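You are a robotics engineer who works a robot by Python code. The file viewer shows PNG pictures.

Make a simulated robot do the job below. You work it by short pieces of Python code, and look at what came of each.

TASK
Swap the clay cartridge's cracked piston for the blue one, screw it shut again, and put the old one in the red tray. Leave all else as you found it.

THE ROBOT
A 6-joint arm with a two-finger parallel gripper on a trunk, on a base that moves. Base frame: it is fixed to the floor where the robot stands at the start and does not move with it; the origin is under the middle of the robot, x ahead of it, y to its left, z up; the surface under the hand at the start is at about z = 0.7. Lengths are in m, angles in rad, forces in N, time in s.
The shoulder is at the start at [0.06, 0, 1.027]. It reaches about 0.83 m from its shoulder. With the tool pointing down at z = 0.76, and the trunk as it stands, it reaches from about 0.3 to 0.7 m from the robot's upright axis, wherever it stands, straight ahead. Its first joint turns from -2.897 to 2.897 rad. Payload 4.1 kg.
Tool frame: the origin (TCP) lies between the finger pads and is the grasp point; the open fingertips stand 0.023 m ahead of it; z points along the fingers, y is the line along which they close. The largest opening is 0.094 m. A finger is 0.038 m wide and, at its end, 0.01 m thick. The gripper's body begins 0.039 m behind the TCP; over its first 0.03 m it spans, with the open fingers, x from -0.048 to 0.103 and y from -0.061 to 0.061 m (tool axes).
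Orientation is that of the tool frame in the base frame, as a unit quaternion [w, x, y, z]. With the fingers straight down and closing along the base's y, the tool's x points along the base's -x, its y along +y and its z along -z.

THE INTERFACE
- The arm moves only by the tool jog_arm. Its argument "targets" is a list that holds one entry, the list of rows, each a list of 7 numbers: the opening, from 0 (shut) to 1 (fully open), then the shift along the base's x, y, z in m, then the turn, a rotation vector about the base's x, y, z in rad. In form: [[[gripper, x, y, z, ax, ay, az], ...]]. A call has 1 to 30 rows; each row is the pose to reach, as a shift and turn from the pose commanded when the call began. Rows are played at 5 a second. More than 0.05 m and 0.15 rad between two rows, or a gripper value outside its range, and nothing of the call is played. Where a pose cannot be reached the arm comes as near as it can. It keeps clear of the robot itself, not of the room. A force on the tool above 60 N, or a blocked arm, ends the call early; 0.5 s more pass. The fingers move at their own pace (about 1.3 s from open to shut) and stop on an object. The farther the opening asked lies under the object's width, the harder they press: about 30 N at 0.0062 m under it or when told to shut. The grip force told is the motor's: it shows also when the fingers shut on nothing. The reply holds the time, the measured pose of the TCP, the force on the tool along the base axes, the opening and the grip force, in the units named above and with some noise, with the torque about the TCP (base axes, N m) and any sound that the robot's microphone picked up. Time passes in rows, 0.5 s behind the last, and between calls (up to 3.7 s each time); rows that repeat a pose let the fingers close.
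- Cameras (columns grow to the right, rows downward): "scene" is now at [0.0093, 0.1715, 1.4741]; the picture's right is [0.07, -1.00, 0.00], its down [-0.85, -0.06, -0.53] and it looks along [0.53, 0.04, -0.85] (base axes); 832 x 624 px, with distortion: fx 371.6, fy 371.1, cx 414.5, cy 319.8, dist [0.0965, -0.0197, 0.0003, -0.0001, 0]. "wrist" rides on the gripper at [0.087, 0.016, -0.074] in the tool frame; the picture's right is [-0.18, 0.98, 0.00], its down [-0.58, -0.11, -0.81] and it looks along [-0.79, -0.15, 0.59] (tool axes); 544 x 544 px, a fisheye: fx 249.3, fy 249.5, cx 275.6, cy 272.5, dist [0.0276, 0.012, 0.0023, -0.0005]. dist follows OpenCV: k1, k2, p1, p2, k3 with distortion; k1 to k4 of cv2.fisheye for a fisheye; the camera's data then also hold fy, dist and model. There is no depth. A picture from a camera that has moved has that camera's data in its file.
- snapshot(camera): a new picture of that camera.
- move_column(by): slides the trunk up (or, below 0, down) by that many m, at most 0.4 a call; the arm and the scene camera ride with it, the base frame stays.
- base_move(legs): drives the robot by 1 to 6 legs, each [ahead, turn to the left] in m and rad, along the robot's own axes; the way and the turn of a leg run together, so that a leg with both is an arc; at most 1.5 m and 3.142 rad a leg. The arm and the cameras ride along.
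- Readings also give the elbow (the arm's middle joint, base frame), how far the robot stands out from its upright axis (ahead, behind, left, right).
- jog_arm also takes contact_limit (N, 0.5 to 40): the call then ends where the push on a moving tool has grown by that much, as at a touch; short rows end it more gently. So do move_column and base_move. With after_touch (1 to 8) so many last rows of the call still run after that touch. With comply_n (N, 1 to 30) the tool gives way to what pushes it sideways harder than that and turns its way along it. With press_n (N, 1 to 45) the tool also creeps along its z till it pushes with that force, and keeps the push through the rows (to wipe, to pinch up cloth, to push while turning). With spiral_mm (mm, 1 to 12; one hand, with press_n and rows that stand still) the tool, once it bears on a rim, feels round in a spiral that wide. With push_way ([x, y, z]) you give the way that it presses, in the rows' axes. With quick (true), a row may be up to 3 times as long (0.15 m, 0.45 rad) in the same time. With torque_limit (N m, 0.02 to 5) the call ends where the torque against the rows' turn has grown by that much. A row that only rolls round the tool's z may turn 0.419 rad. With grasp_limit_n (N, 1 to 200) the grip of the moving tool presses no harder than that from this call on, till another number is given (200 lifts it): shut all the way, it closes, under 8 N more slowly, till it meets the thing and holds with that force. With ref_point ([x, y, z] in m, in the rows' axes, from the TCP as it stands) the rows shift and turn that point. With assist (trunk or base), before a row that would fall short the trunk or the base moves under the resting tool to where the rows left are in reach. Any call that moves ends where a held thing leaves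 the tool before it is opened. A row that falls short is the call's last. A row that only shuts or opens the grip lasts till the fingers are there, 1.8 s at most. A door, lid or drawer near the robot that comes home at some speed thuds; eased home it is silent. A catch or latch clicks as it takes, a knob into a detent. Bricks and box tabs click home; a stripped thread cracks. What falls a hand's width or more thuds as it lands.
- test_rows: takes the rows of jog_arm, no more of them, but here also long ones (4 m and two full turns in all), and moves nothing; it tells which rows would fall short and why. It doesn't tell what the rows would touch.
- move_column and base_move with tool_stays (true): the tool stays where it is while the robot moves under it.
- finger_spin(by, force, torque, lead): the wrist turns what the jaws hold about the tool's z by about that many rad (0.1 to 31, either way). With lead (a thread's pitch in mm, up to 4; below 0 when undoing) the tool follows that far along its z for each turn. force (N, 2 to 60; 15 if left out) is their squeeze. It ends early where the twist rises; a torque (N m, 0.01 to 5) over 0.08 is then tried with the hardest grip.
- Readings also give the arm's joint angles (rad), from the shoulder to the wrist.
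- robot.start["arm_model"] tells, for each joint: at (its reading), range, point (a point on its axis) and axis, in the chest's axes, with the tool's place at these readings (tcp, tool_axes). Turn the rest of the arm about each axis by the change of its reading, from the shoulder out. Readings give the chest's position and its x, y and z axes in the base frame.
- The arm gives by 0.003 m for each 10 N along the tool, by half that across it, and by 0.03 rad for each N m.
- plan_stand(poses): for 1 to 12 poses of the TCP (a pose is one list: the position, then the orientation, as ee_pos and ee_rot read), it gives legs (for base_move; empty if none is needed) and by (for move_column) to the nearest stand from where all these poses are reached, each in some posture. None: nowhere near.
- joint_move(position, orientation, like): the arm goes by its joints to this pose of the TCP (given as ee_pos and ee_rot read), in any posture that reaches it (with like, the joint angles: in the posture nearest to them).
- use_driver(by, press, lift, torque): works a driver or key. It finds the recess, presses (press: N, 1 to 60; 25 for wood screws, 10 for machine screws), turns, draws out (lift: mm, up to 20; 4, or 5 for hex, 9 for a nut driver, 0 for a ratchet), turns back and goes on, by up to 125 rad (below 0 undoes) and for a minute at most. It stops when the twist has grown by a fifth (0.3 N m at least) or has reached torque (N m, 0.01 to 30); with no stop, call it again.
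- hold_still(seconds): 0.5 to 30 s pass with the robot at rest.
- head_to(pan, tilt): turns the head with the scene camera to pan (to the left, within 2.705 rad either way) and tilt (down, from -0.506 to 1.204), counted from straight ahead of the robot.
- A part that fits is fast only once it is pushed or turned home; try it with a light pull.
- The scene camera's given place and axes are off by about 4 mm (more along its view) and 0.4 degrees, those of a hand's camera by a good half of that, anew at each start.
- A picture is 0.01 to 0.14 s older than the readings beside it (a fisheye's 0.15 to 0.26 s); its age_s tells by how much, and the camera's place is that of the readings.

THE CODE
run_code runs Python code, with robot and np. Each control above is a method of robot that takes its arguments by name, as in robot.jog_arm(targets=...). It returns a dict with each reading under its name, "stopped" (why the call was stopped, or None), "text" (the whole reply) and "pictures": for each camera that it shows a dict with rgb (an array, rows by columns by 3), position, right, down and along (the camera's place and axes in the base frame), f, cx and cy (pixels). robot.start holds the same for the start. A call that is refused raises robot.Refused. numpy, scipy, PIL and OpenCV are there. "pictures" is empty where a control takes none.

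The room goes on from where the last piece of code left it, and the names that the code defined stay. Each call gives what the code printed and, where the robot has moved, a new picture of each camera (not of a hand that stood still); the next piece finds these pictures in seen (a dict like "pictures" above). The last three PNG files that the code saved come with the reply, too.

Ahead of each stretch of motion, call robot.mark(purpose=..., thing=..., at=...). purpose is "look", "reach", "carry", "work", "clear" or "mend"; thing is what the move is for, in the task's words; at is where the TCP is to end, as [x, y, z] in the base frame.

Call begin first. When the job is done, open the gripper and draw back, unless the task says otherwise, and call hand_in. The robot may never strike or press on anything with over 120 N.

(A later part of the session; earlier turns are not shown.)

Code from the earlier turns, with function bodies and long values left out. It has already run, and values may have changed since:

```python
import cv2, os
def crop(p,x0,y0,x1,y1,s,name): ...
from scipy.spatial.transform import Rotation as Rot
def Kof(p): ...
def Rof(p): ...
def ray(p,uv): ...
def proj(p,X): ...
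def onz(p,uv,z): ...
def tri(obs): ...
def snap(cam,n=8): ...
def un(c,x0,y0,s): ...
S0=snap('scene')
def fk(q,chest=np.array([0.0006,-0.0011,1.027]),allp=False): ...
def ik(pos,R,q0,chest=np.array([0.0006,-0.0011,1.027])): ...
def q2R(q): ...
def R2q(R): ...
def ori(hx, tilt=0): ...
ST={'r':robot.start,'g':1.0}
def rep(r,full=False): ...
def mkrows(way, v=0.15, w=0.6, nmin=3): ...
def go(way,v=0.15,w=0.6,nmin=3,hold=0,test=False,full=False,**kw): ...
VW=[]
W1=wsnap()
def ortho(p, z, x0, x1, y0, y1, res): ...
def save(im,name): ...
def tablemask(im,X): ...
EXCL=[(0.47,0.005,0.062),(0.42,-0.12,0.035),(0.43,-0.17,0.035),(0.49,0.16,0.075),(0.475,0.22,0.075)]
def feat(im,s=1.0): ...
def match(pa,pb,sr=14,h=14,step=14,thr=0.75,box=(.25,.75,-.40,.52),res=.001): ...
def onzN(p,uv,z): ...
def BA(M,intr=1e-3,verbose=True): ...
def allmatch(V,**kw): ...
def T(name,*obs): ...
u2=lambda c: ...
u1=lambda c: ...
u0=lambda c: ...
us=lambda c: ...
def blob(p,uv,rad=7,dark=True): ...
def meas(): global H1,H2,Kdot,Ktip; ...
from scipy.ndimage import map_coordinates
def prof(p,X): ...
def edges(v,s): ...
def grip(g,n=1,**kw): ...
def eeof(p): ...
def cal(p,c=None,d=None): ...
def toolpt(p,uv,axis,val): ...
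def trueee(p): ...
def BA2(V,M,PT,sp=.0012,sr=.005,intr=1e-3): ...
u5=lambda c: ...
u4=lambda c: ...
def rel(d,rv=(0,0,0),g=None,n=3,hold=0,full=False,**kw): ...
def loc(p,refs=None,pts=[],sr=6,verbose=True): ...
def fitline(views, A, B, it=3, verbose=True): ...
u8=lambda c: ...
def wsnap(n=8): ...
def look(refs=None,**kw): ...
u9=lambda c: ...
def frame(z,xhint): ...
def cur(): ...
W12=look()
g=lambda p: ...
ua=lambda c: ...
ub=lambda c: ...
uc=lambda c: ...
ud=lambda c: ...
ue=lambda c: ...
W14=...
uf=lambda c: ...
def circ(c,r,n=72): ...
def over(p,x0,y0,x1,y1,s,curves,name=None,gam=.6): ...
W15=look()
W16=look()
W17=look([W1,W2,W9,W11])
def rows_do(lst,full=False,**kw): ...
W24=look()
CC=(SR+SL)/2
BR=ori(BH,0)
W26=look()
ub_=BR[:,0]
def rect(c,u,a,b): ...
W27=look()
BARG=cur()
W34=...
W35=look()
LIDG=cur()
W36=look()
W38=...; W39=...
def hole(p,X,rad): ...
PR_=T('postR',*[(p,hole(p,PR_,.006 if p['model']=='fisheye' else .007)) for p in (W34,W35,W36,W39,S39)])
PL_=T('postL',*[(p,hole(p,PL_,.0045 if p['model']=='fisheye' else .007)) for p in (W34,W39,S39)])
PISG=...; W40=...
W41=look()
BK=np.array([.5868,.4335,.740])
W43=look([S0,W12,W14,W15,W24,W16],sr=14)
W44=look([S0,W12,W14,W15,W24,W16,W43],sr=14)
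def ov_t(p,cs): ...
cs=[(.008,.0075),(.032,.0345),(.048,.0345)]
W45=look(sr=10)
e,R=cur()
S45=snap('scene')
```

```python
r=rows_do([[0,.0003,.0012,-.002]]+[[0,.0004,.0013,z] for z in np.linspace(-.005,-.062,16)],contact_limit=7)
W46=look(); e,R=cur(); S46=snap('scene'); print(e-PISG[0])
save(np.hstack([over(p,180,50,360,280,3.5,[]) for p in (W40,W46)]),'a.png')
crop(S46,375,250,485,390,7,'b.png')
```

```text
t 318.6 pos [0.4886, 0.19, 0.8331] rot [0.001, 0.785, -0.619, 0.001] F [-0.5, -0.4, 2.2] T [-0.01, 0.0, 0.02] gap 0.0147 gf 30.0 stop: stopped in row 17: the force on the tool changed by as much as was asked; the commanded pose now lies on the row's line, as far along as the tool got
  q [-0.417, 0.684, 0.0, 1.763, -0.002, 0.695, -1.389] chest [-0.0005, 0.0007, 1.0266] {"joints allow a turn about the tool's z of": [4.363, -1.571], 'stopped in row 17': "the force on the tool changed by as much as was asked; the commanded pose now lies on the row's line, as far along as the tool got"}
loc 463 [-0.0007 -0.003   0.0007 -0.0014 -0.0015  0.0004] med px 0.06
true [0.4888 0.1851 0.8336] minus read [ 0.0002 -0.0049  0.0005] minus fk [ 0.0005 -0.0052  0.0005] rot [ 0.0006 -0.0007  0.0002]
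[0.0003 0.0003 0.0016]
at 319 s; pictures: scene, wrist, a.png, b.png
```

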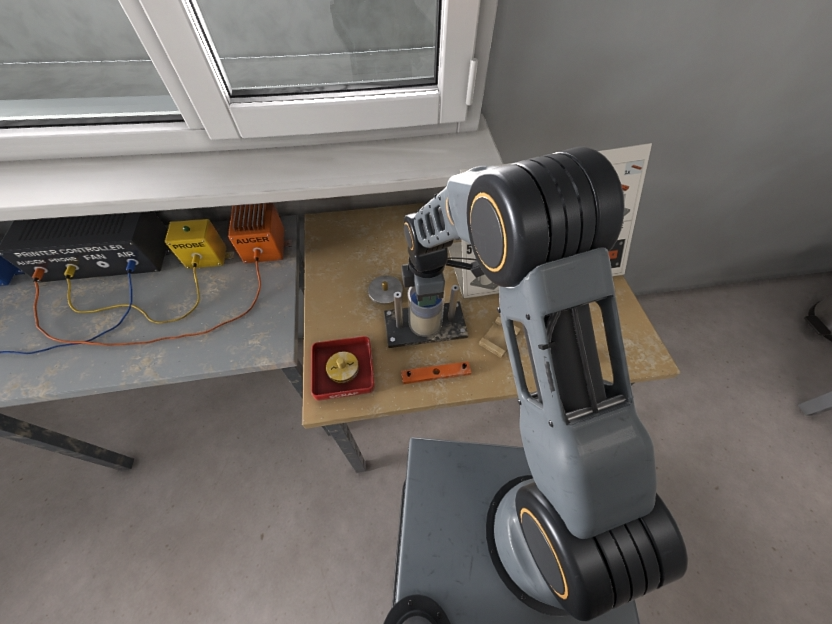

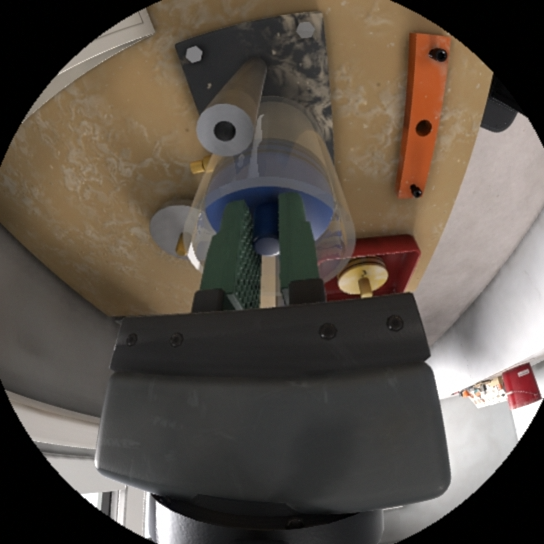

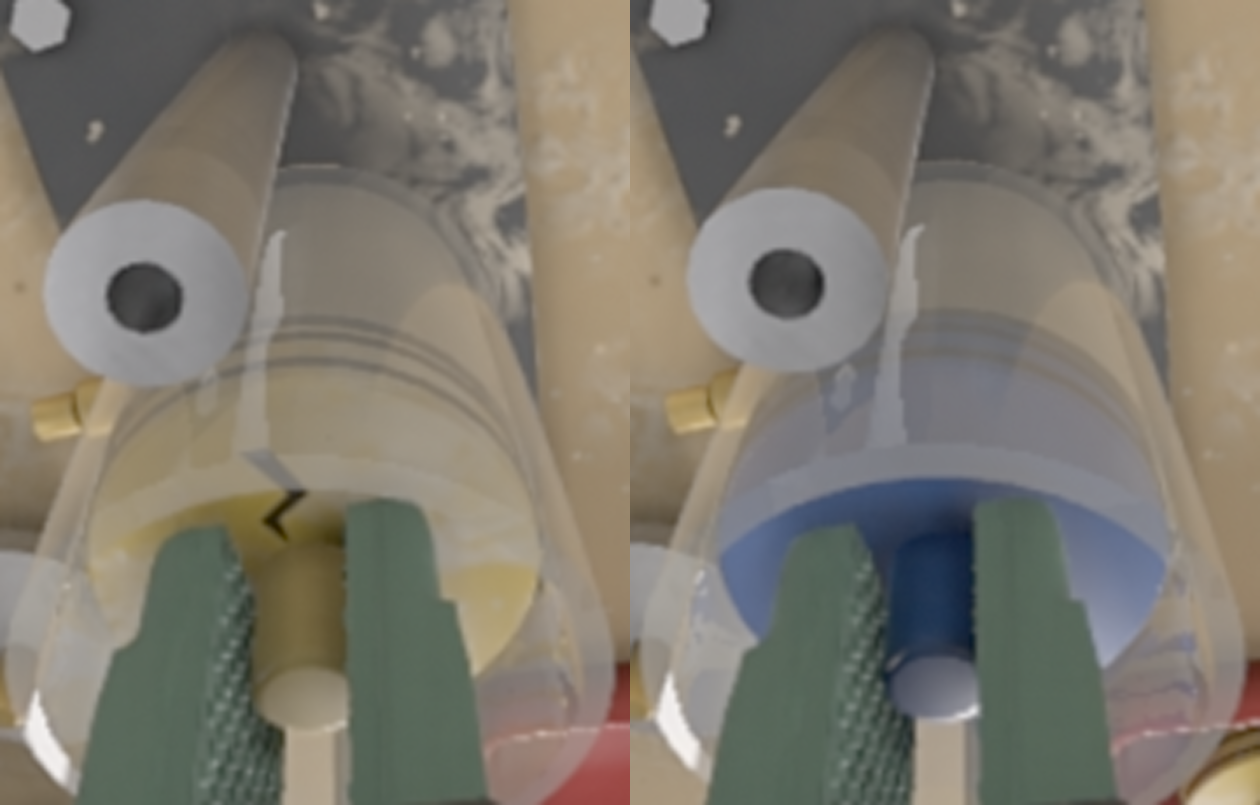

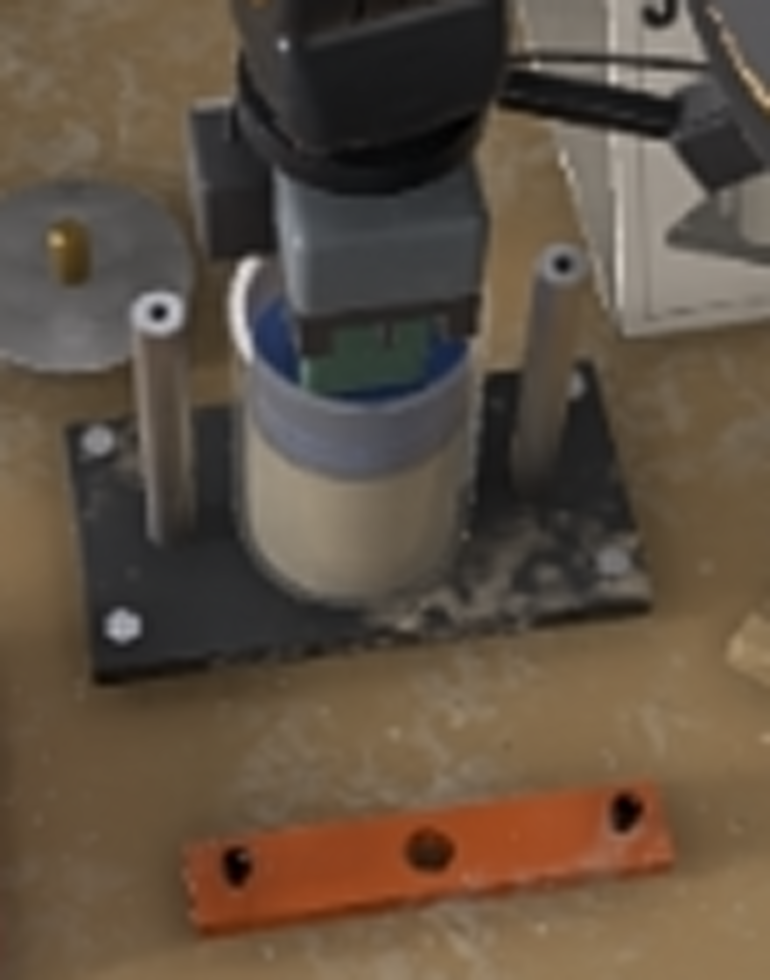

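```python
RL=[S0,W12,W14,W15,W24,W16]
LPt,LRt=loc(W38,RL,sr=10); print(LPt,LRt[:,2])
e,R=cur()
robot.mark(purpose='clear',thing='blue piston',at=list(e+[0,0,.05]))
grip(.24); ST['true']=(e,R); ST['truefor']=ST['r']
robot.mark(purpose='reach',thing='lid of the cartridge',at=list(LPt))
r=go([(e+[0,0,.04],BR,.24),(e+[.02,.015,.058],BR,.26),((.568,.275,.865),BR,.28),(LPt+[0,.001,.07],BR,.28),(LPt+[0,.001,.022],BR,.28)],v=.12)
W47=look(RL,sr=10); e,R=cur(); print(e-LPt); S47=snap('scene')
cs=[circ(LPt+[0,0,-.002],.007),circ(LPt+[0,0,-.027],.0435)]
save(np.hstack([over(p,170,100,370,290,3.2,cs) for p in (W38,W47)]),'a.png')
```

```text
loc 518 [-0.0024 -0.0031  0.0009 -0.003  -0.0011 -0.0003] med px 0.11
[0.5788 0.2909 0.7424] [ 0.007   0.0056 -1.    ]
t 319.3 pos [0.4902, 0.1877, 0.8333] rot [0.001, 0.783, -0.621, 0.001] F [0.8, -0.1, -0.4] T [-0.02, 0.04, -0.04] gap 0.0227 gf 0.1 stop: None
  q [-0.415, 0.684, 0.0, 1.765, -0.002, 0.693, -1.386] chest [-0.0005, 0.0007, 1.0266] {'mean force': [-0.03, 0.04, 0.24], "joints allow a turn about the tool's z of": [4.363, -1.571]}
t 322.5 pos [0.5788, 0.2965, 0.7644] rot [0.0, 0.781, -0.624, 0.001] F [-0.3, -0.3, 0.7] T [0.02, -0.02, 0.01] gap 0.0258 gf 0.1 stop: None
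  q [-0.52, 1.189, 0.0, 1.011, -0.002, 0.941, -1.272] chest [-0.0005, 0.0007, 1.0266] {"joints allow a turn about the tool's z of": [4.189, -1.745]}
loc 566 [-0.0025 -0.0029  0.0013 -0.0016  0.0007  0.0003] med px 0.11
true [0.5774 0.2913 0.7656] minus read [-0.0014 -0.0052  0.0012] minus fk [-0.0004 -0.0059  0.0022] rot [-0.0009 -0.0003 -0.0012]
[-0.0014  0.0004  0.0232]
at 323 s; pictures: scene, wrist, a.png
```

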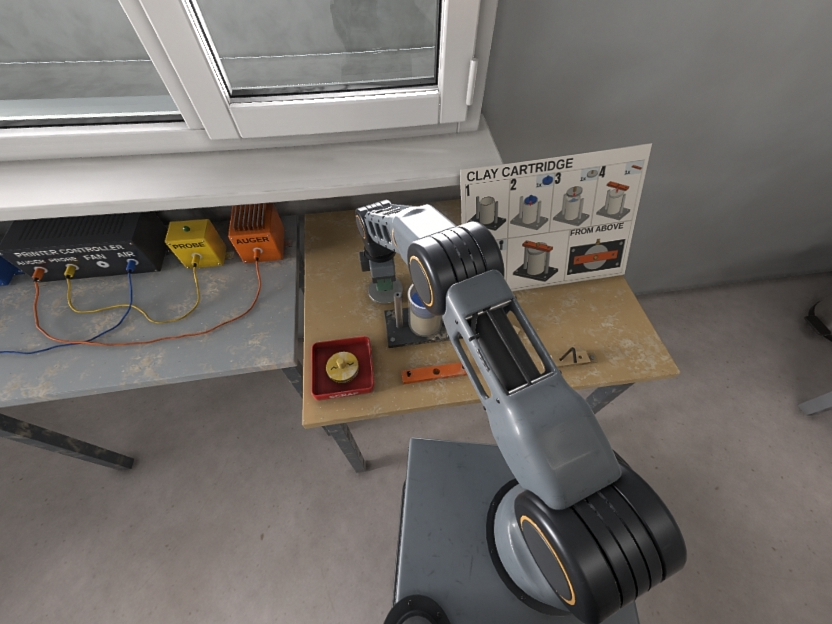

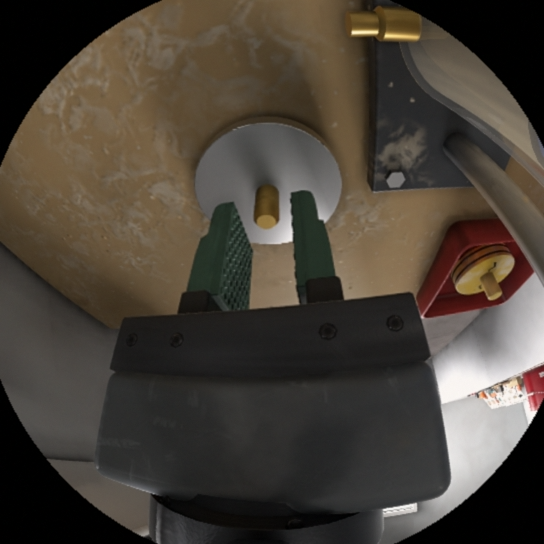

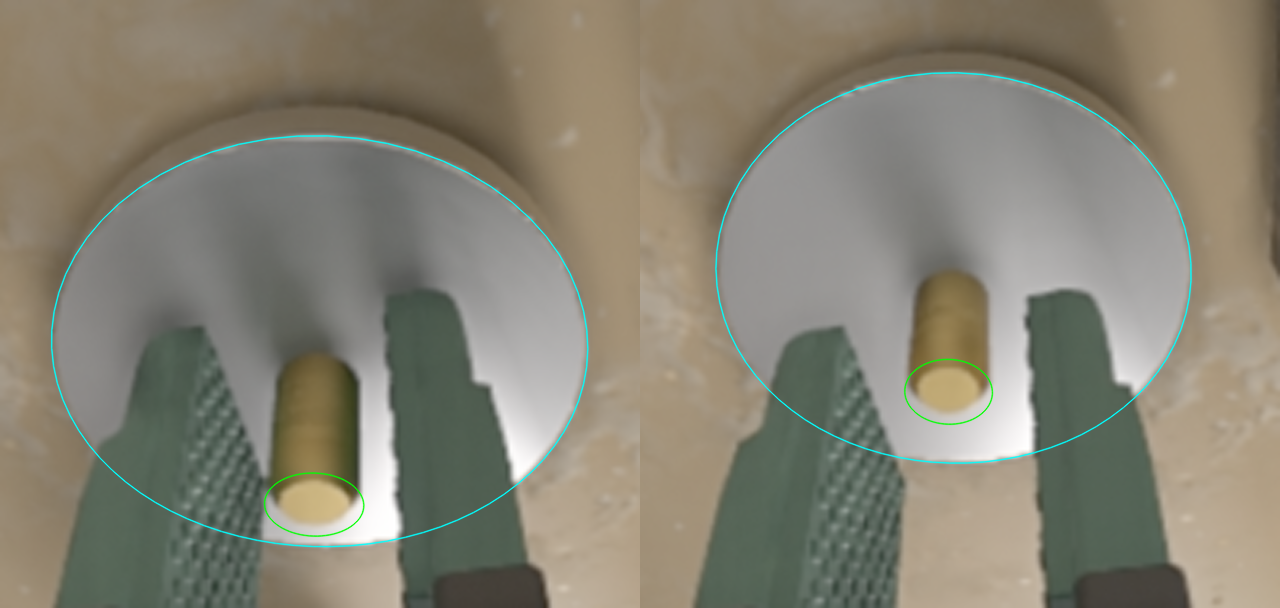

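```python
r=go([(LPt+[0,0,.0012],BR,.25)],v=.04,contact_limit=4)
grip(0)
W48=look(RL,sr=10); e,R=cur(); dL=e-LPt; print(dL)
robot.mark(purpose='carry',thing='lid onto the cartridge',at=[CC[0],CC[1],.866])
r=go([(e+[0,0,.07],BR,0),((.572,.28,.878),BR,0),((CC[0]+.02,CC[1]+.017,.905),BR,0),((CC[0]-.0005,CC[1]-.001,.884),BR,0)],v=.12)
W49=look(); e,R=cur(); print(e-LIDG[0],R[:,2])
for p in (W35,W36,W49): print(hole(p,PR_,.006)-proj(cal(p),PR_), (onz(cal(p),hole(p,PR_,.006),PR_[2])-trueee(p)[0]))
def ov_t(p,cs,box=(180,70,360,280),s=3.5):
    e,R=trueee(p); return over(p,*box,s,[e+circ([0,0,z],rad)@R.T for z,rad in cs])
save(np.hstack([ov_t(p,[(.002,.007),(.027,.0435)]) for p in (W36,W49)]),'a.png')
```

```text
t 323.9 pos [0.5805, 0.2969, 0.7418] rot [-0.003, 0.784, -0.621, -0.002] F [0.2, 0.0, -0.4] T [0.0, -0.02, 0.02] gap 0.0228 gf 0.1 stop: None
  q [-0.517, 1.241, 0.0, 0.977, 0.009, 0.918, -1.292] chest [-0.0005, 0.0008, 1.0266] {"joints allow a turn about the tool's z of": [4.189, -1.571]}
t 324.9 pos [0.5806, 0.2965, 0.7418] rot [-0.003, 0.784, -0.621, -0.002] F [0.1, 0.2, 0.0] T [0.0, 0.04, 0.02] gap 0.0136 gf 29.6 stop: None
  q [-0.515, 1.243, 0.0, 0.976, 0.009, 0.92, -1.293] chest [-0.0005, 0.0007, 1.0266] {'mean force': [0.16, 0.15, 0.15], "joints allow a turn about the tool's z of": [4.189, -1.571]}
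loc 549 [-0.0022 -0.0037  0.0019 -0.0013 -0.0004 -0.0011] med px 0.11
true [0.5793 0.29   0.7434] minus read [-0.0013 -0.0065  0.0016] minus fk [-0.0002 -0.0064  0.002 ] rot [-0.0011  0.0011 -0.0008]
[ 0.0005 -0.0009  0.001 ]
t 328.2 pos [0.4906, 0.1898, 0.8833] rot [0.001, 0.784, -0.621, 0.001] F [0.0, -0.2, -2.0] T [-0.02, -0.01, 0.0] gap 0.0135 gf 29.9 stop: None
  q [-0.417, 0.583, 0.0, 1.756, -0.002, 0.803, -1.384] chest [-0.0005, 0.0008, 1.0266] {"joints allow a turn about the tool's z of": [4.363, -1.571]}
loc 534 [-0.0009 -0.0024 -0.001   0.      0.0025 -0.0001] med px 0.06
true [0.4903 0.1844 0.8824] minus read [-0.0003 -0.0054 -0.0009] minus fk [ 0.0014 -0.0064  0.0001] rot [0.0006 0.0018 0.0003]
[ 0.0007 -0.0001  0.0174] [-0.0015 -0.0022 -1.    ]
[-0.2379  0.017 ] [ 0.0131 -0.0599 -0.0276]
[-0.3605 -0.0657] [ 0.0129 -0.0604 -0.0544]
[-0.2171 -0.1588] [ 0.0124 -0.0598 -0.045 ]
at 328 s; pictures: scene, wrist, a.png
```

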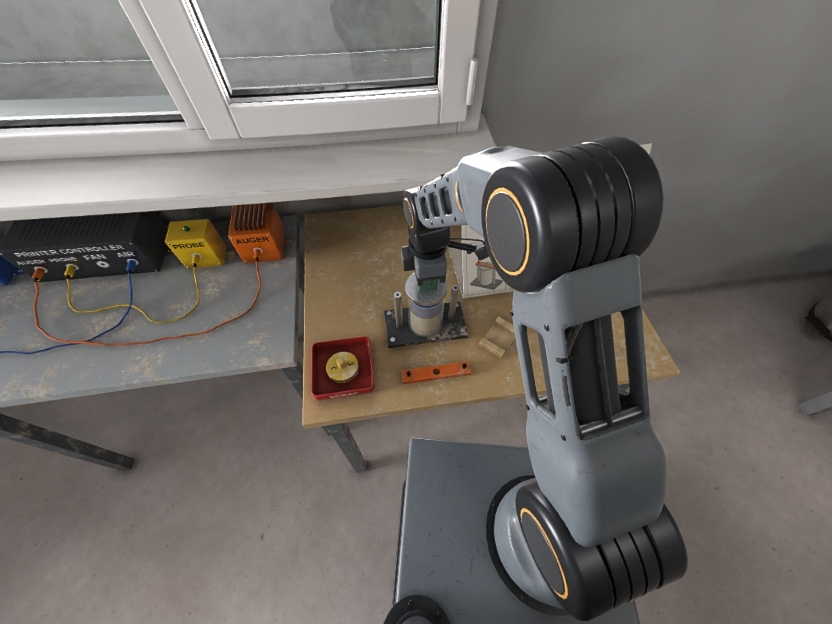

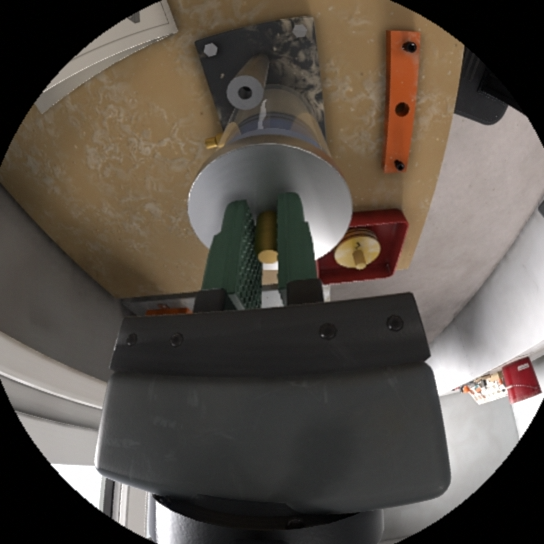

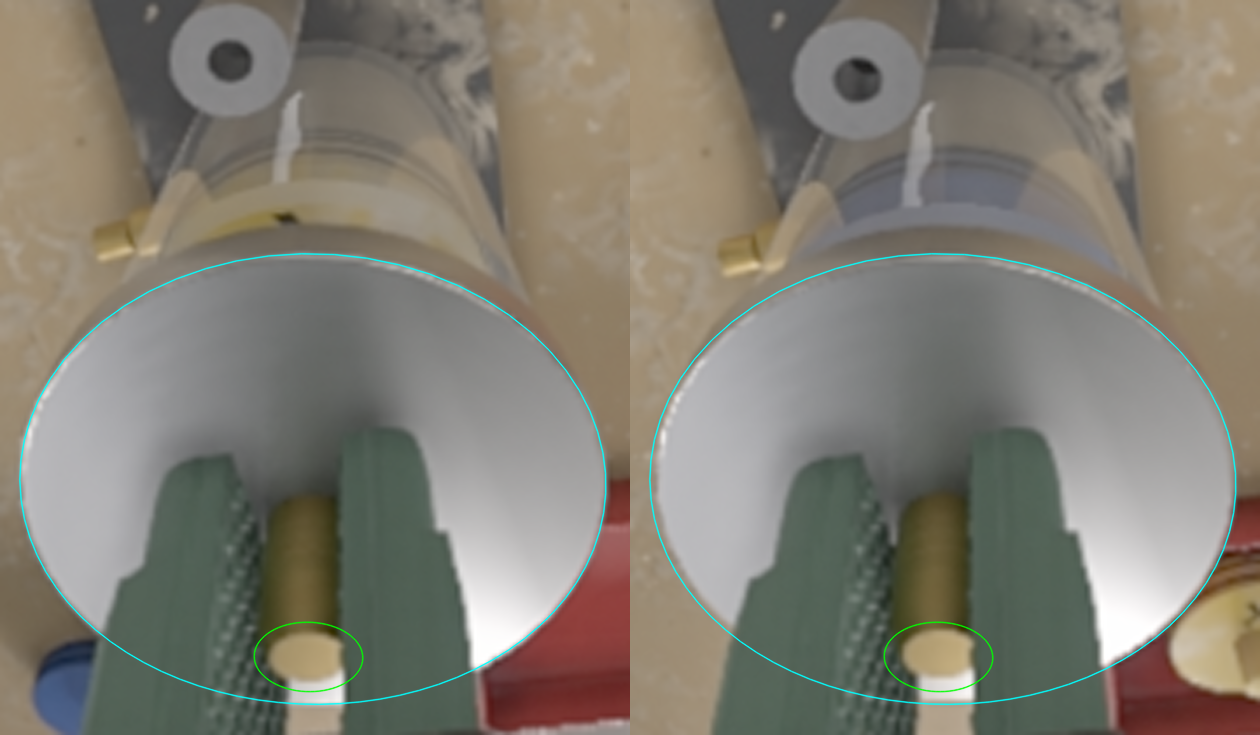

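```python
r=rows_do([[0,-.0011,-.0007,-.002]]+[[0,-.0011,-.0007,z] for z in np.linspace(-.004,-.021,8)],contact_limit=7)
W50=look(); e,R=cur(); S50=snap('scene'); print(e-LIDG[0])
save(np.hstack([over(p,180,70,360,280,3.5,[circ([.4888,.1843,.838],.0435),circ(PR_,.008)]) for p in (W35,W50)]),'a.png')
RB=[S0,W12,W15,W17,W26,W34]
EXCL0=list(EXCL); EXCL=EXCL0+[(.3644+.222*t,.154-.975*t,.032) for t in (-.06,-.02,.02,.06)]
for p in (W34,W39,W50):
    c=cal(p); print([onz(c,blob(p,proj(c,X),rad)[0],X[2]) for X,rad in [(np.array([.3645,.154,.712]),10),(np.array([.3785,.0945,.719]),9),(np.array([.3505,.2135,.719]),8)]])
```

```text
t 330.7 pos [0.4891, 0.1887, 0.866] rot [-0.001, 0.784, -0.62, -0.001] F [0.1, -0.5, -0.2] T [0.04, -0.01, -0.02] gap 0.0135 gf 30.1 stop: stopped in row 9: the force on the tool changed by as much as was asked; the commanded pose now lies on the row's line, as far along as the tool got
  q [-0.414, 0.614, 0.0, 1.765, 0.003, 0.763, -1.393] chest [-0.0005, 0.0007, 1.0266] {"joints allow a turn about the tool's z of": [4.363, -1.571], 'stopped in row 9': "the force on the tool changed by as much as was asked; the commanded pose now lies on the row's line, as far along as the tool got"}
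loc 549 [-0.0006 -0.0031 -0.0006  0.0009  0.0008  0.0002] med px 0.06
true [0.4898 0.1838 0.8663] minus read [ 0.0007 -0.0049  0.0003] minus fk [ 0.0016 -0.0057  0.0009] rot [-0.0011  0.0016 -0.0004]
[ 0.0001 -0.0007  0.0013]
[array([0.3656, 0.1519, 0.712 ]), array([0.3792, 0.0917, 0.719 ]), array([0.3513, 0.2112, 0.719 ])]
[array([0.3654, 0.1518, 0.712 ]), array([0.3789, 0.0917, 0.719 ]), array([0.351 , 0.2112, 0.719 ])]
[array([0.3657, 0.1519, 0.712 ]), array([0.3793, 0.0916, 0.719 ]), array([0.3515, 0.2111, 0.719 ])]
at 331 s; pictures: scene, wrist, a.png
```

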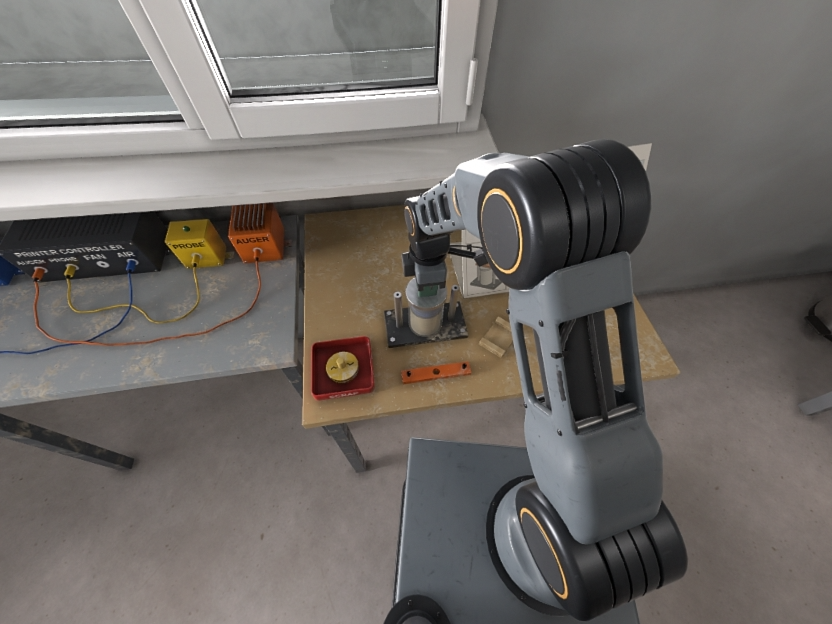

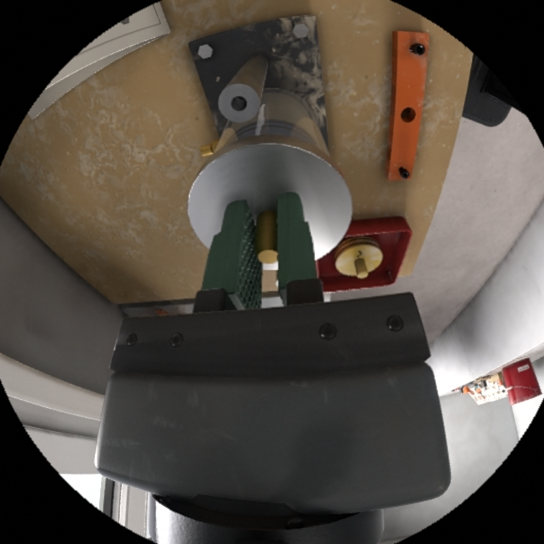

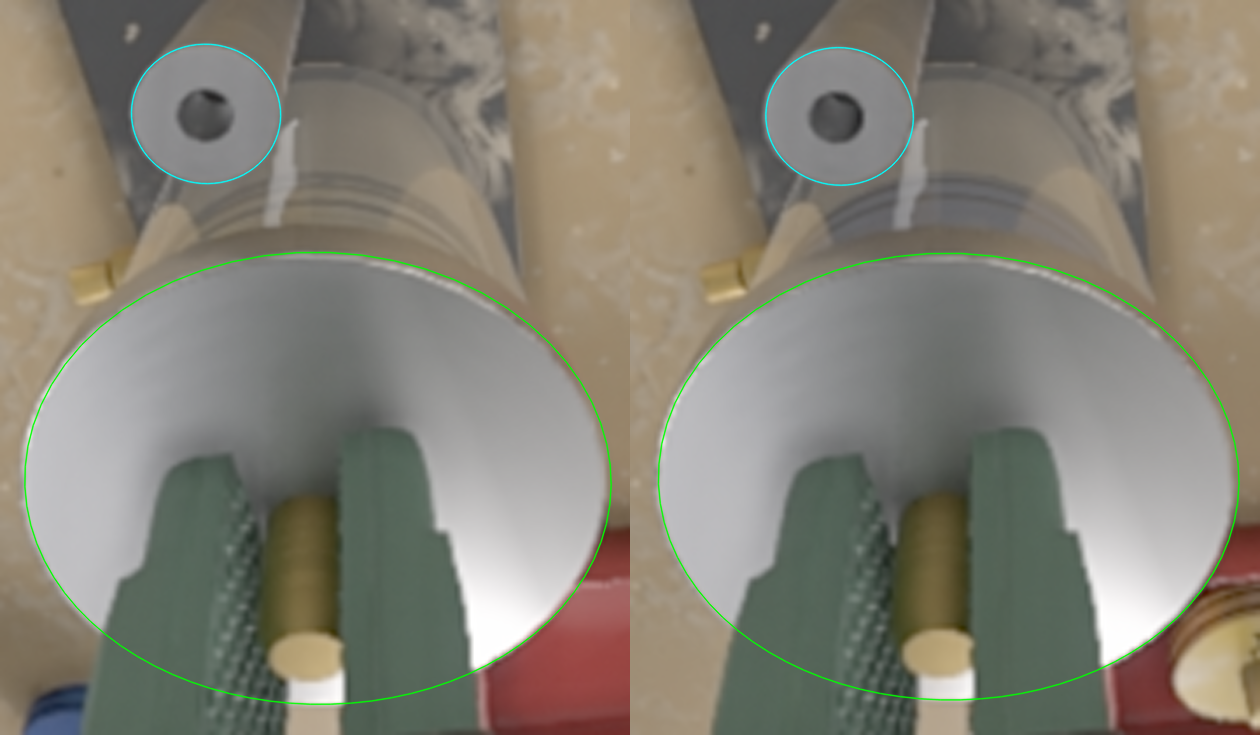

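```python
e,R=cur()
robot.mark(purpose='clear',thing='lid of the cartridge',at=list(e+[0,0,.04]))
grip(.27); ST['true']=(e,R); ST['truefor']=ST['r']
W51=wsnap(); loc(W51)
BPt=np.array([.3653,.1517,.7285])
robot.mark(purpose='reach',thing='orange bar with both screws',at=list(BPt))
r=go([(e+[0,0,.028],BR,.32),(e+[-.03,-.008,.04],BR,.4),((.378,.155,.87),BR,.47),(BPt+[0,-.001,.08],BR,.47),(BPt+[0,-.001,.024],BR,.47)],v=.12)
W52=look(RB+[W50],sr=10); e,R=cur(); print(e-BPt,R[:,2])
over(W52,150,40,400,320,4,[rect([BPt[0],BPt[1],.712],ub_,.075,.014),circ([BPt[0],BPt[1],.712],.0078)],'a.png')
```

```text
t 331.4 pos [0.489, 0.1891, 0.8658] rot [0.003, 0.784, -0.621, 0.002] F [-0.2, -0.4, 0.7] T [-0.01, 0.01, 0.0] gap 0.0253 gf 0.1 stop: None
  q [-0.417, 0.616, 0.0, 1.761, -0.007, 0.766, -1.381] chest [-0.0005, 0.0007, 1.0266] {'mean force': [0.09, -0.34, 0.39], "joints allow a turn about the tool's z of": [4.363, -1.571]}
loc 530 [-0.0008 -0.0023  0.0007  0.0014  0.0019  0.0015] med px 0.06
t 334.6 pos [0.3628, 0.1556, 0.7526] rot [0.003, 0.784, -0.621, 0.001] F [1.1, 0.4, 0.0] T [0.04, -0.02, 0.0] gap 0.0445 gf 0.0 stop: None
  q [-0.476, 0.681, 0.0, 2.215, -0.014, 0.25, -1.312] chest [0.0006, 0.0001, 1.0274] {"joints allow a turn about the tool's z of": [4.363, -1.745]}
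Traceback (most recent call last):
  File "code56", line 9, in <module>
    W52=look(RB+[W50],sr=10); e,R=cur(); print(e-BPt,R[:,2])
  File "code20", line 10, in look
    p=wsnap(); e,R=loc(p,refs,**kw); ST['true']=(e,R); ST['truefor']=ST['r']
                   ~~~^^^^^^^^^^^^^
  File "code16", line 16, in loc
    X=np.vstack(XS); U=np.vstack(US)
ValueError: need at least one array to concatenate
at 335 s; pictures: scene, wrist
```

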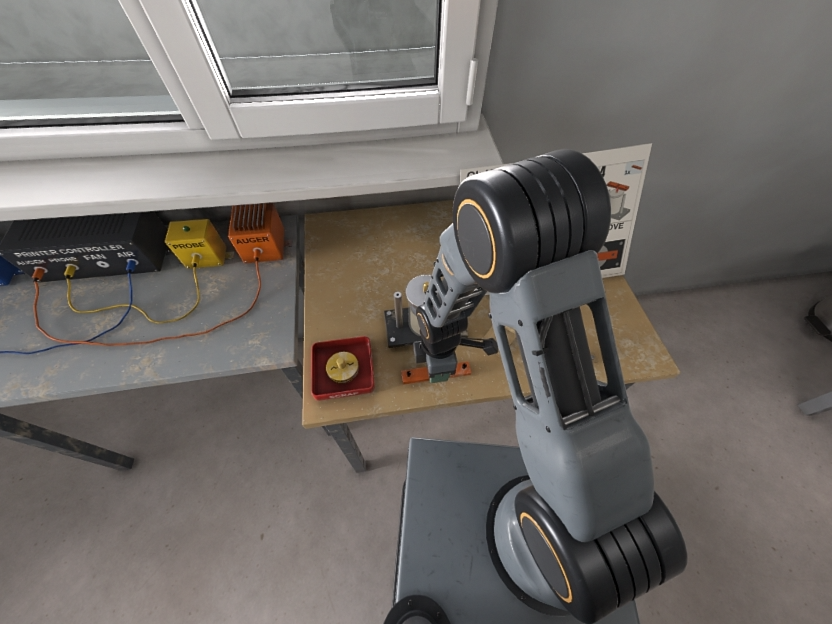

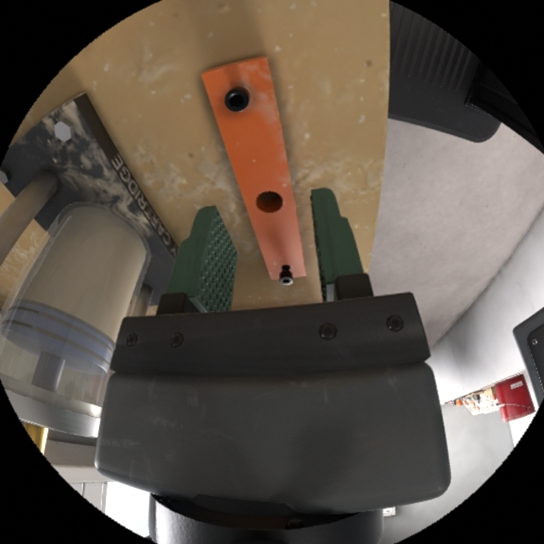

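```python
W52=VW[-1]
def orange(p):
    im=p['rgb'].astype(float); return (im[...,0]-im[...,1])/(im[...,0]+im[...,1]+20)
def barpts(c,u,z):
    n=np.array([-u[1],u[0],0]); c=np.array([c[0],c[1],z]); return [c+u*.075+n*.014,c+u*.075-n*.014,c-u*.075+n*.014,c-u*.075-n*.014,c]
pts=list(zip(barpts(BPt,ub_,.712),[(201.7,73.8),(266,57.5),(270.3,279.3),(305.7,276.2),blob(W52,(269.7,201.5),17)[0]]))
e,R=loc(W52,[],pts=pts); ST['true']=(e,R); ST['truefor']=ST['r']; print(e-BPt,R[:,2],R[:,0]-ub_)
over(W52,150,40,400,320,4,[rect([BPt[0],BPt[1],.712],ub_,.075,.014),circ([BPt[0],BPt[1],.712],.0078)],'a.png')
save(np.hstack([over(p,180,70,360,280,3.5,[circ([.4888,.1843,.838],.0435),circ(PR_,.008),circ([.4888,.1843,.863],.005)]) for p in (W34,W51)]),'b.png')
```

```text
loc 25 [-0.0003 -0.0025  0.0041 -0.009  -0.0179  0.0002] med px 0.15
[-0.0008 -0.0004  0.0282] [ 0.0143 -0.015  -0.9998] [0.0005 0.0003 0.0179]
at 335 s; pictures: a.png, b.png
```

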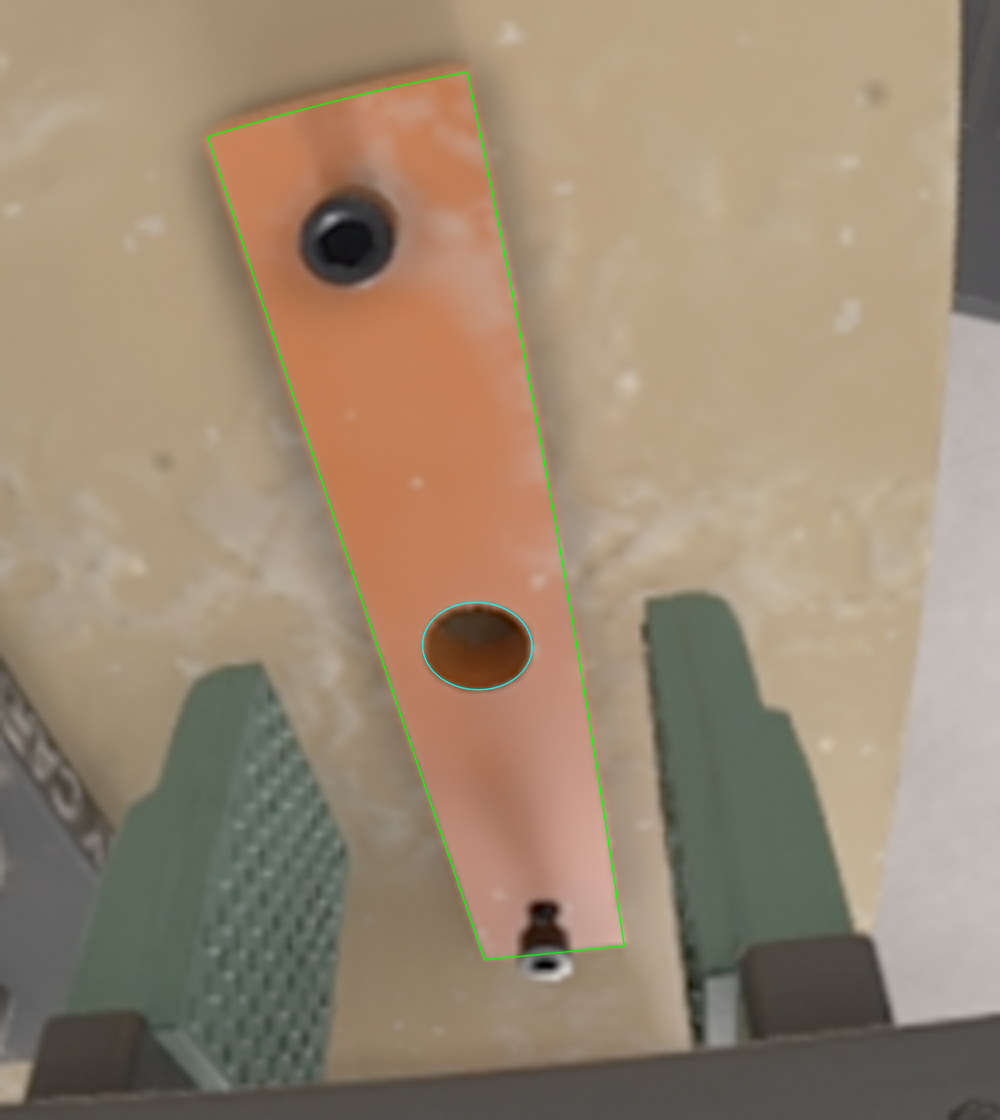

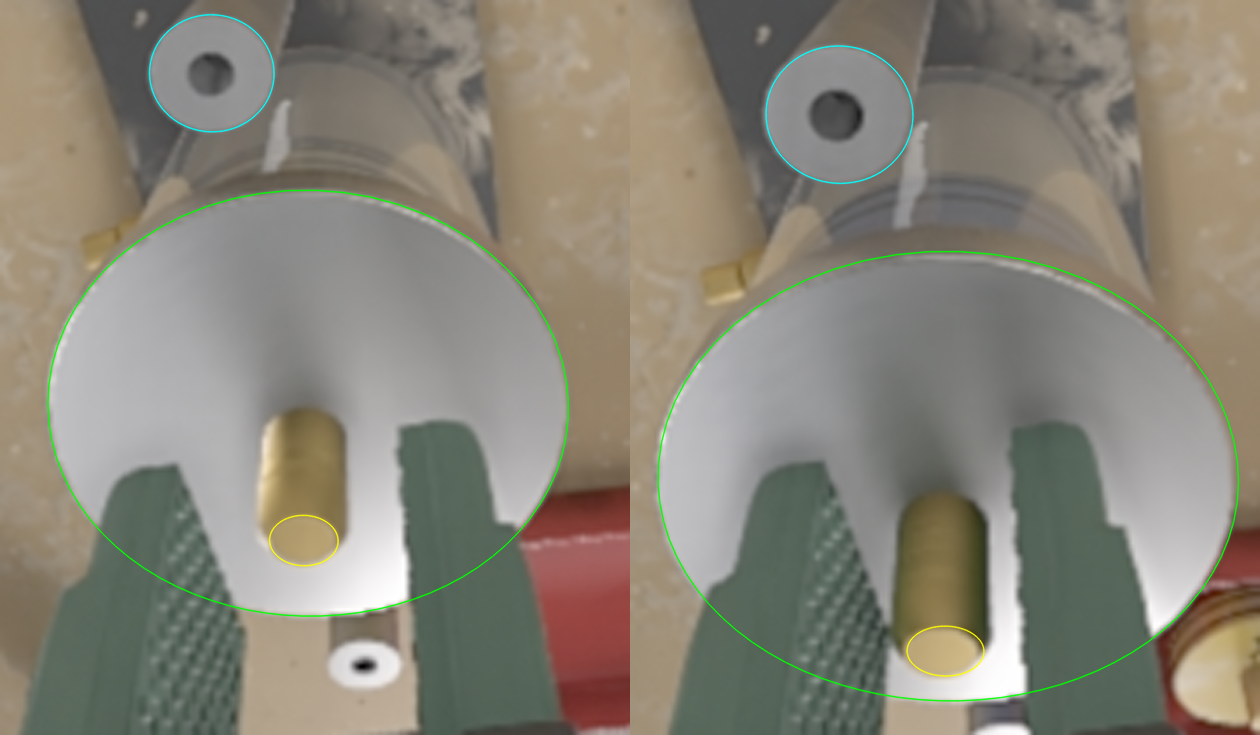

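```python
ST['truefor']=None; e,R=cur()
r=go([(e+[.001,.0008,-.0248],BR,.42)],v=.04,contact_limit=4)
grip(0)
W53=wsnap(); e,R=cur()
robot.mark(purpose='carry',thing='orange bar with both screws',at=[CC[0],CC[1],.866])
off=np.array([-.0008,.0052,0])
r=go([(e+[0,0,.09],BR,0),((.378,.16,.88),BR,0),((.44,.178,.918),BR,0),(np.array([.4885,.1845,.915])+off,BR,0),(np.array([.4885,.1845,.897])+off,BR,0)],v=.11)
EXCL=EXCL0
W54=look(); e,R=cur(); S54=snap('scene'); print(e-BARG[0],Rot.from_matrix(R@BARG[1].T).as_rotvec())
save(np.hstack([over(p,170,40,330,320,2.6,[]) for p in (W27,W53,W54)]),'a.png')
over(W54,235,195,305,265,12,[circ([.4888,.1843,.863],.005),circ([.4888,.1843,.861],.007)],'b.png')
crop(S54,375,250,485,340,9,'c.png')
```

```text
t 336.2 pos [0.3655, 0.1568, 0.7268] rot [-0.001, 0.785, -0.62, 0.001] F [0.2, -0.6, -0.2] T [-0.01, 0.03, -0.01] gap 0.0414 gf 0.0 stop: None
  q [-0.473, 0.763, 0.0, 2.183, -0.007, 0.194, -1.325] chest [0.0007, 0.0001, 1.0274] {"joints allow a turn about the tool's z of": [4.363, -1.745]}
t 337.2 pos [0.3654, 0.1569, 0.7268] rot [0.0, 0.785, -0.62, 0.0] F [0.5, -1.4, 1.8] T [-0.24, -0.06, 0.02] gap 0.0278 gf 29.4 stop: None
  q [-0.475, 0.763, 0.0, 2.183, -0.007, 0.195, -1.323] chest [0.0006, 0.0001, 1.0274] {'mean force': [0.24, -0.01, 0.23], "joints allow a turn about the tool's z of": [4.363, -1.745]}
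t 340.8 pos [0.4879, 0.1899, 0.8958] rot [-0.001, 0.785, -0.62, 0.001] F [0.2, 0.2, -1.6] T [-0.01, 0.03, -0.02] gap 0.0276 gf 29.7 stop: None
  q [-0.419, 0.552, 0.0, 1.761, -0.002, 0.827, -1.384] chest [0.0008, 0.0001, 1.0274] {"joints allow a turn about the tool's z of": [4.363, -1.571]}
loc 724 [-0.0014 -0.0014  0.0008  0.0022  0.0028  0.0013] med px 0.07
true [0.4885 0.1857 0.8973] minus read [ 0.0006 -0.0042  0.0015] minus fk [ 0.0004 -0.0044  0.0009] rot [-0.0011  0.0037 -0.0011]
[0.0001 0.0005 0.0308] [0.0022 0.0017 0.    ]
at 341 s; pictures: scene, wrist, a.png, b.png, c.png
```

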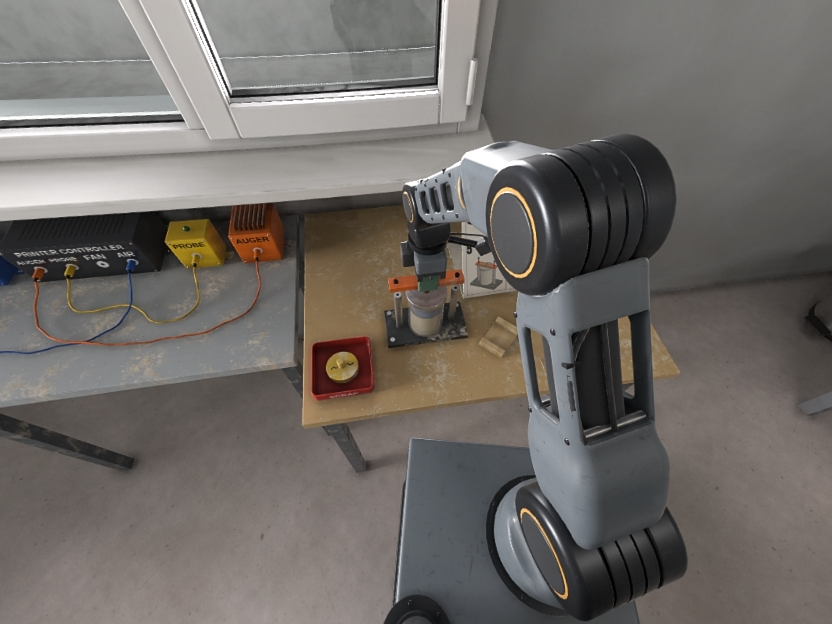

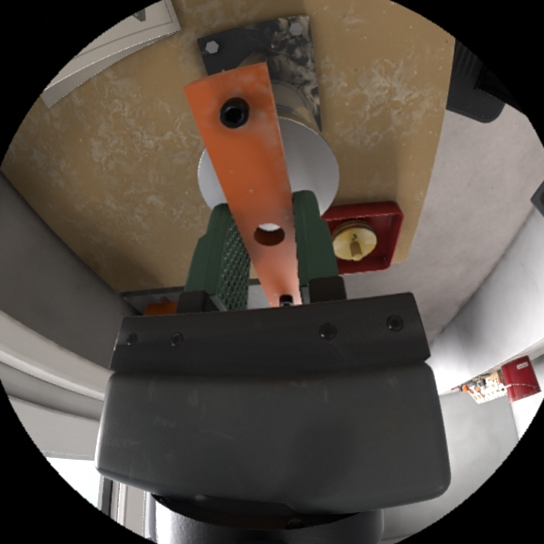

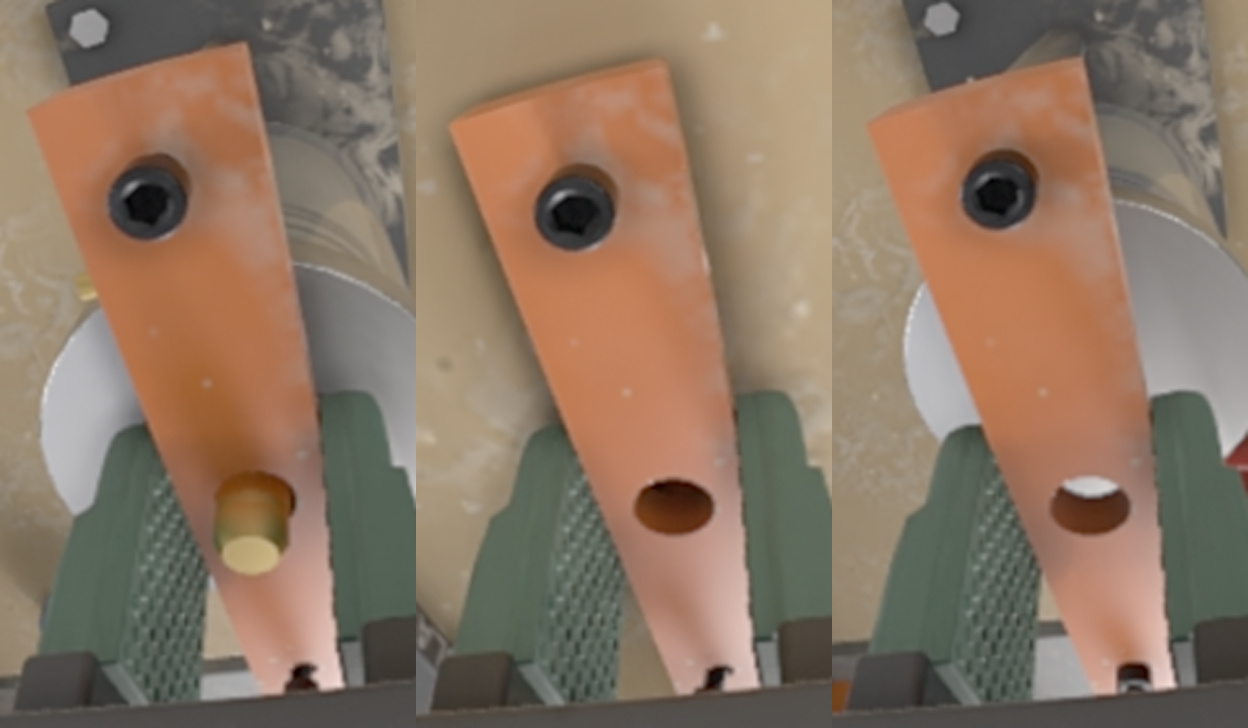

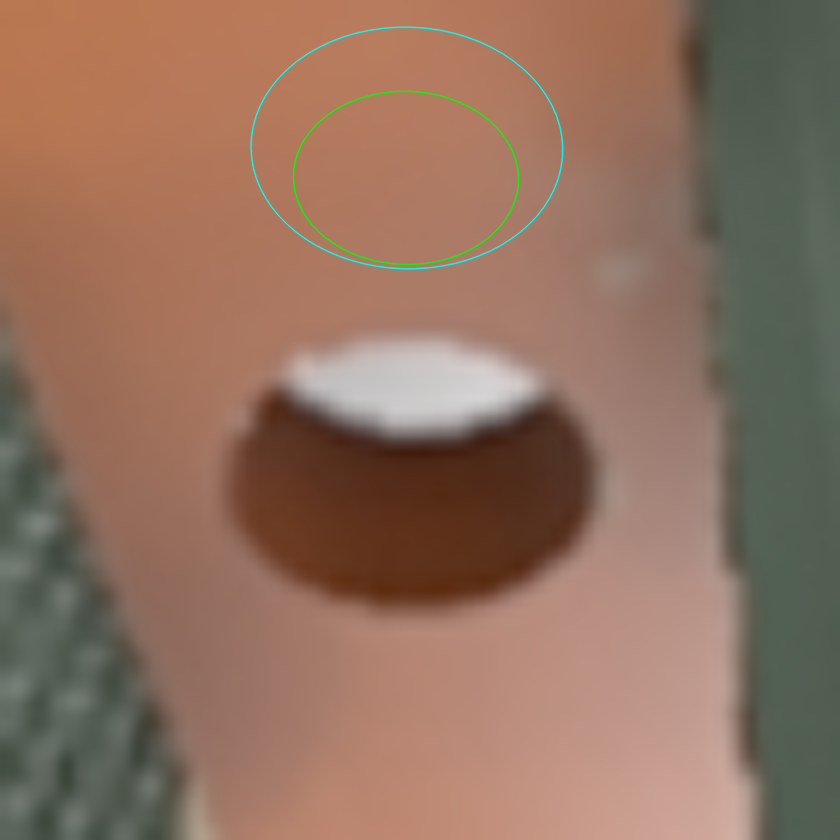

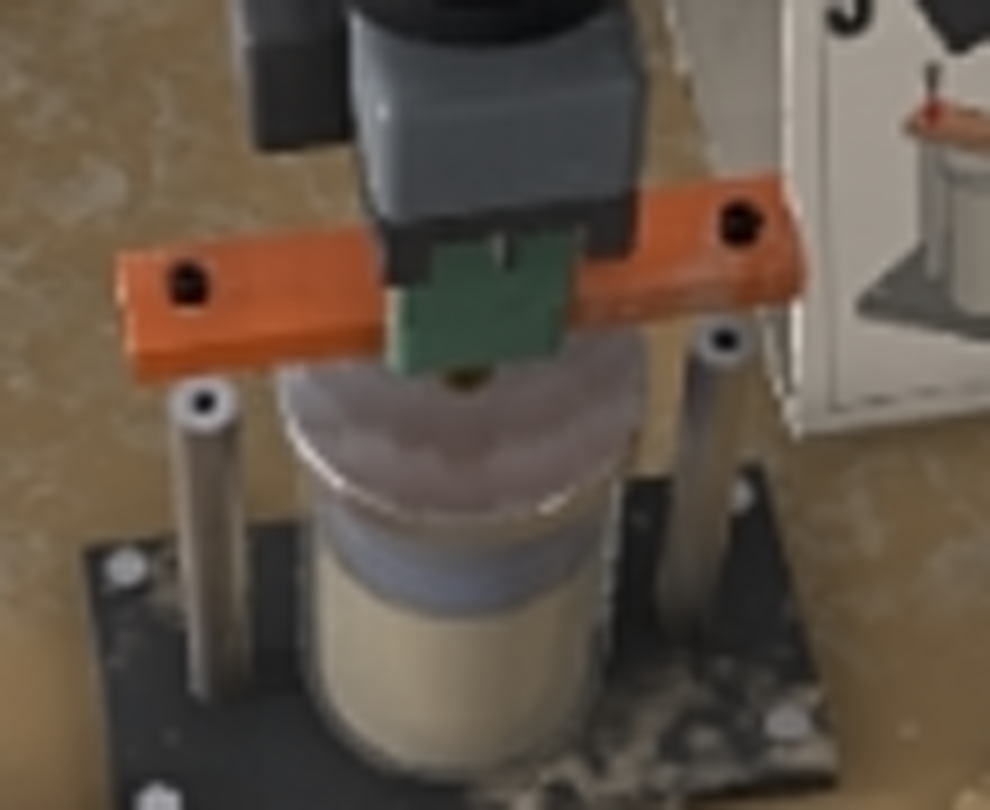

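```python
ug=lambda c:un(c,170,40,2.6)
f27=[ug((28,113)),ug((246,43)),blob(W27,ug((207,383)),4,False)[0],blob(W27,ug((302,455)),3,False)[0]]
f54=[ug((35,127)),ug((250,58)),blob(W54,ug((211,392)),4,False)[0],blob(W54,ug((304,462)),3,False)[0]]
for z in (.0155,.016,.0165,.017):
    print(z,np.array([toolpt(W54,b,2,z)-toolpt(W27,a,2,.0165) for a,b in zip(f27,f54)])[:,:2].ravel()*1e3)
def baredges(p,z):
    # long edges of the bar's top in the true frame
    e,R=trueee(p); o=orange(p); out=[]
    for x in (.066,.055,.045,.035,.027,-.035,-.045):
        s=np.arange(-.018,-.010,.0001); X=e+np.c_[np.full(len(s),x),s,np.full(len(s),z)]@R.T; uv=proj(cal(p),X)
        v=map_coordinates(o,[uv[:,1],uv[:,0]],order=3); out.append(s[np.argmax(np.gradient(cv2.GaussianBlur(v[None],(0,0),3)[0]))])
    return np.array(out)*1e3
print(baredges(W27,.0165),baredges(W54,.016))
e,R=cur(); hc=toolpt(W54,un((412,474),235,195,12),2,.016); print(hc,e+R@hc,np.degrees(np.arctan2(R[1,0],R[0,0])),np.degrees(np.arctan2(*(PR_-PL_)[[1,0]])))
sh=toolpt(W54,ug((997-832,194)),2,.010); print(sh,e+R@sh,PR_)
over(W54,180,100,360,230,6,[circ([.4888,.1843,.838],.0435)],'a.png')
```

```text
0.0155 [-1.9311  0.5898 -1.7985  0.1395 -1.1396  0.4018 -0.8638 -0.026 ]
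0.016 [-1.9931  0.4013 -1.8522  0.1126 -1.4719  0.2795 -1.2982 -0.08  ]
0.0165 [-2.0551  0.2127 -1.9059  0.0856 -1.8041  0.1572 -1.7326 -0.1341]
0.017 [-2.1171  0.0242 -1.9596  0.0586 -2.1364  0.035  -2.167  -0.1882]
[-13.7 -13.6 -13.6 -13.7 -14.  -13.6 -13.7] [-13.2 -13.2 -13.1 -13.1 -13.1 -14.4 -13.4]
[0.001  0.0005 0.016 ] [0.4882 0.1847 0.8813] -76.66876894384731 -76.90669837187379
[0.0621 0.0017 0.01  ] [0.5011 0.125  0.8873] [0.5027 0.1247 0.8374]
at 341 s; pictures: a.png
```

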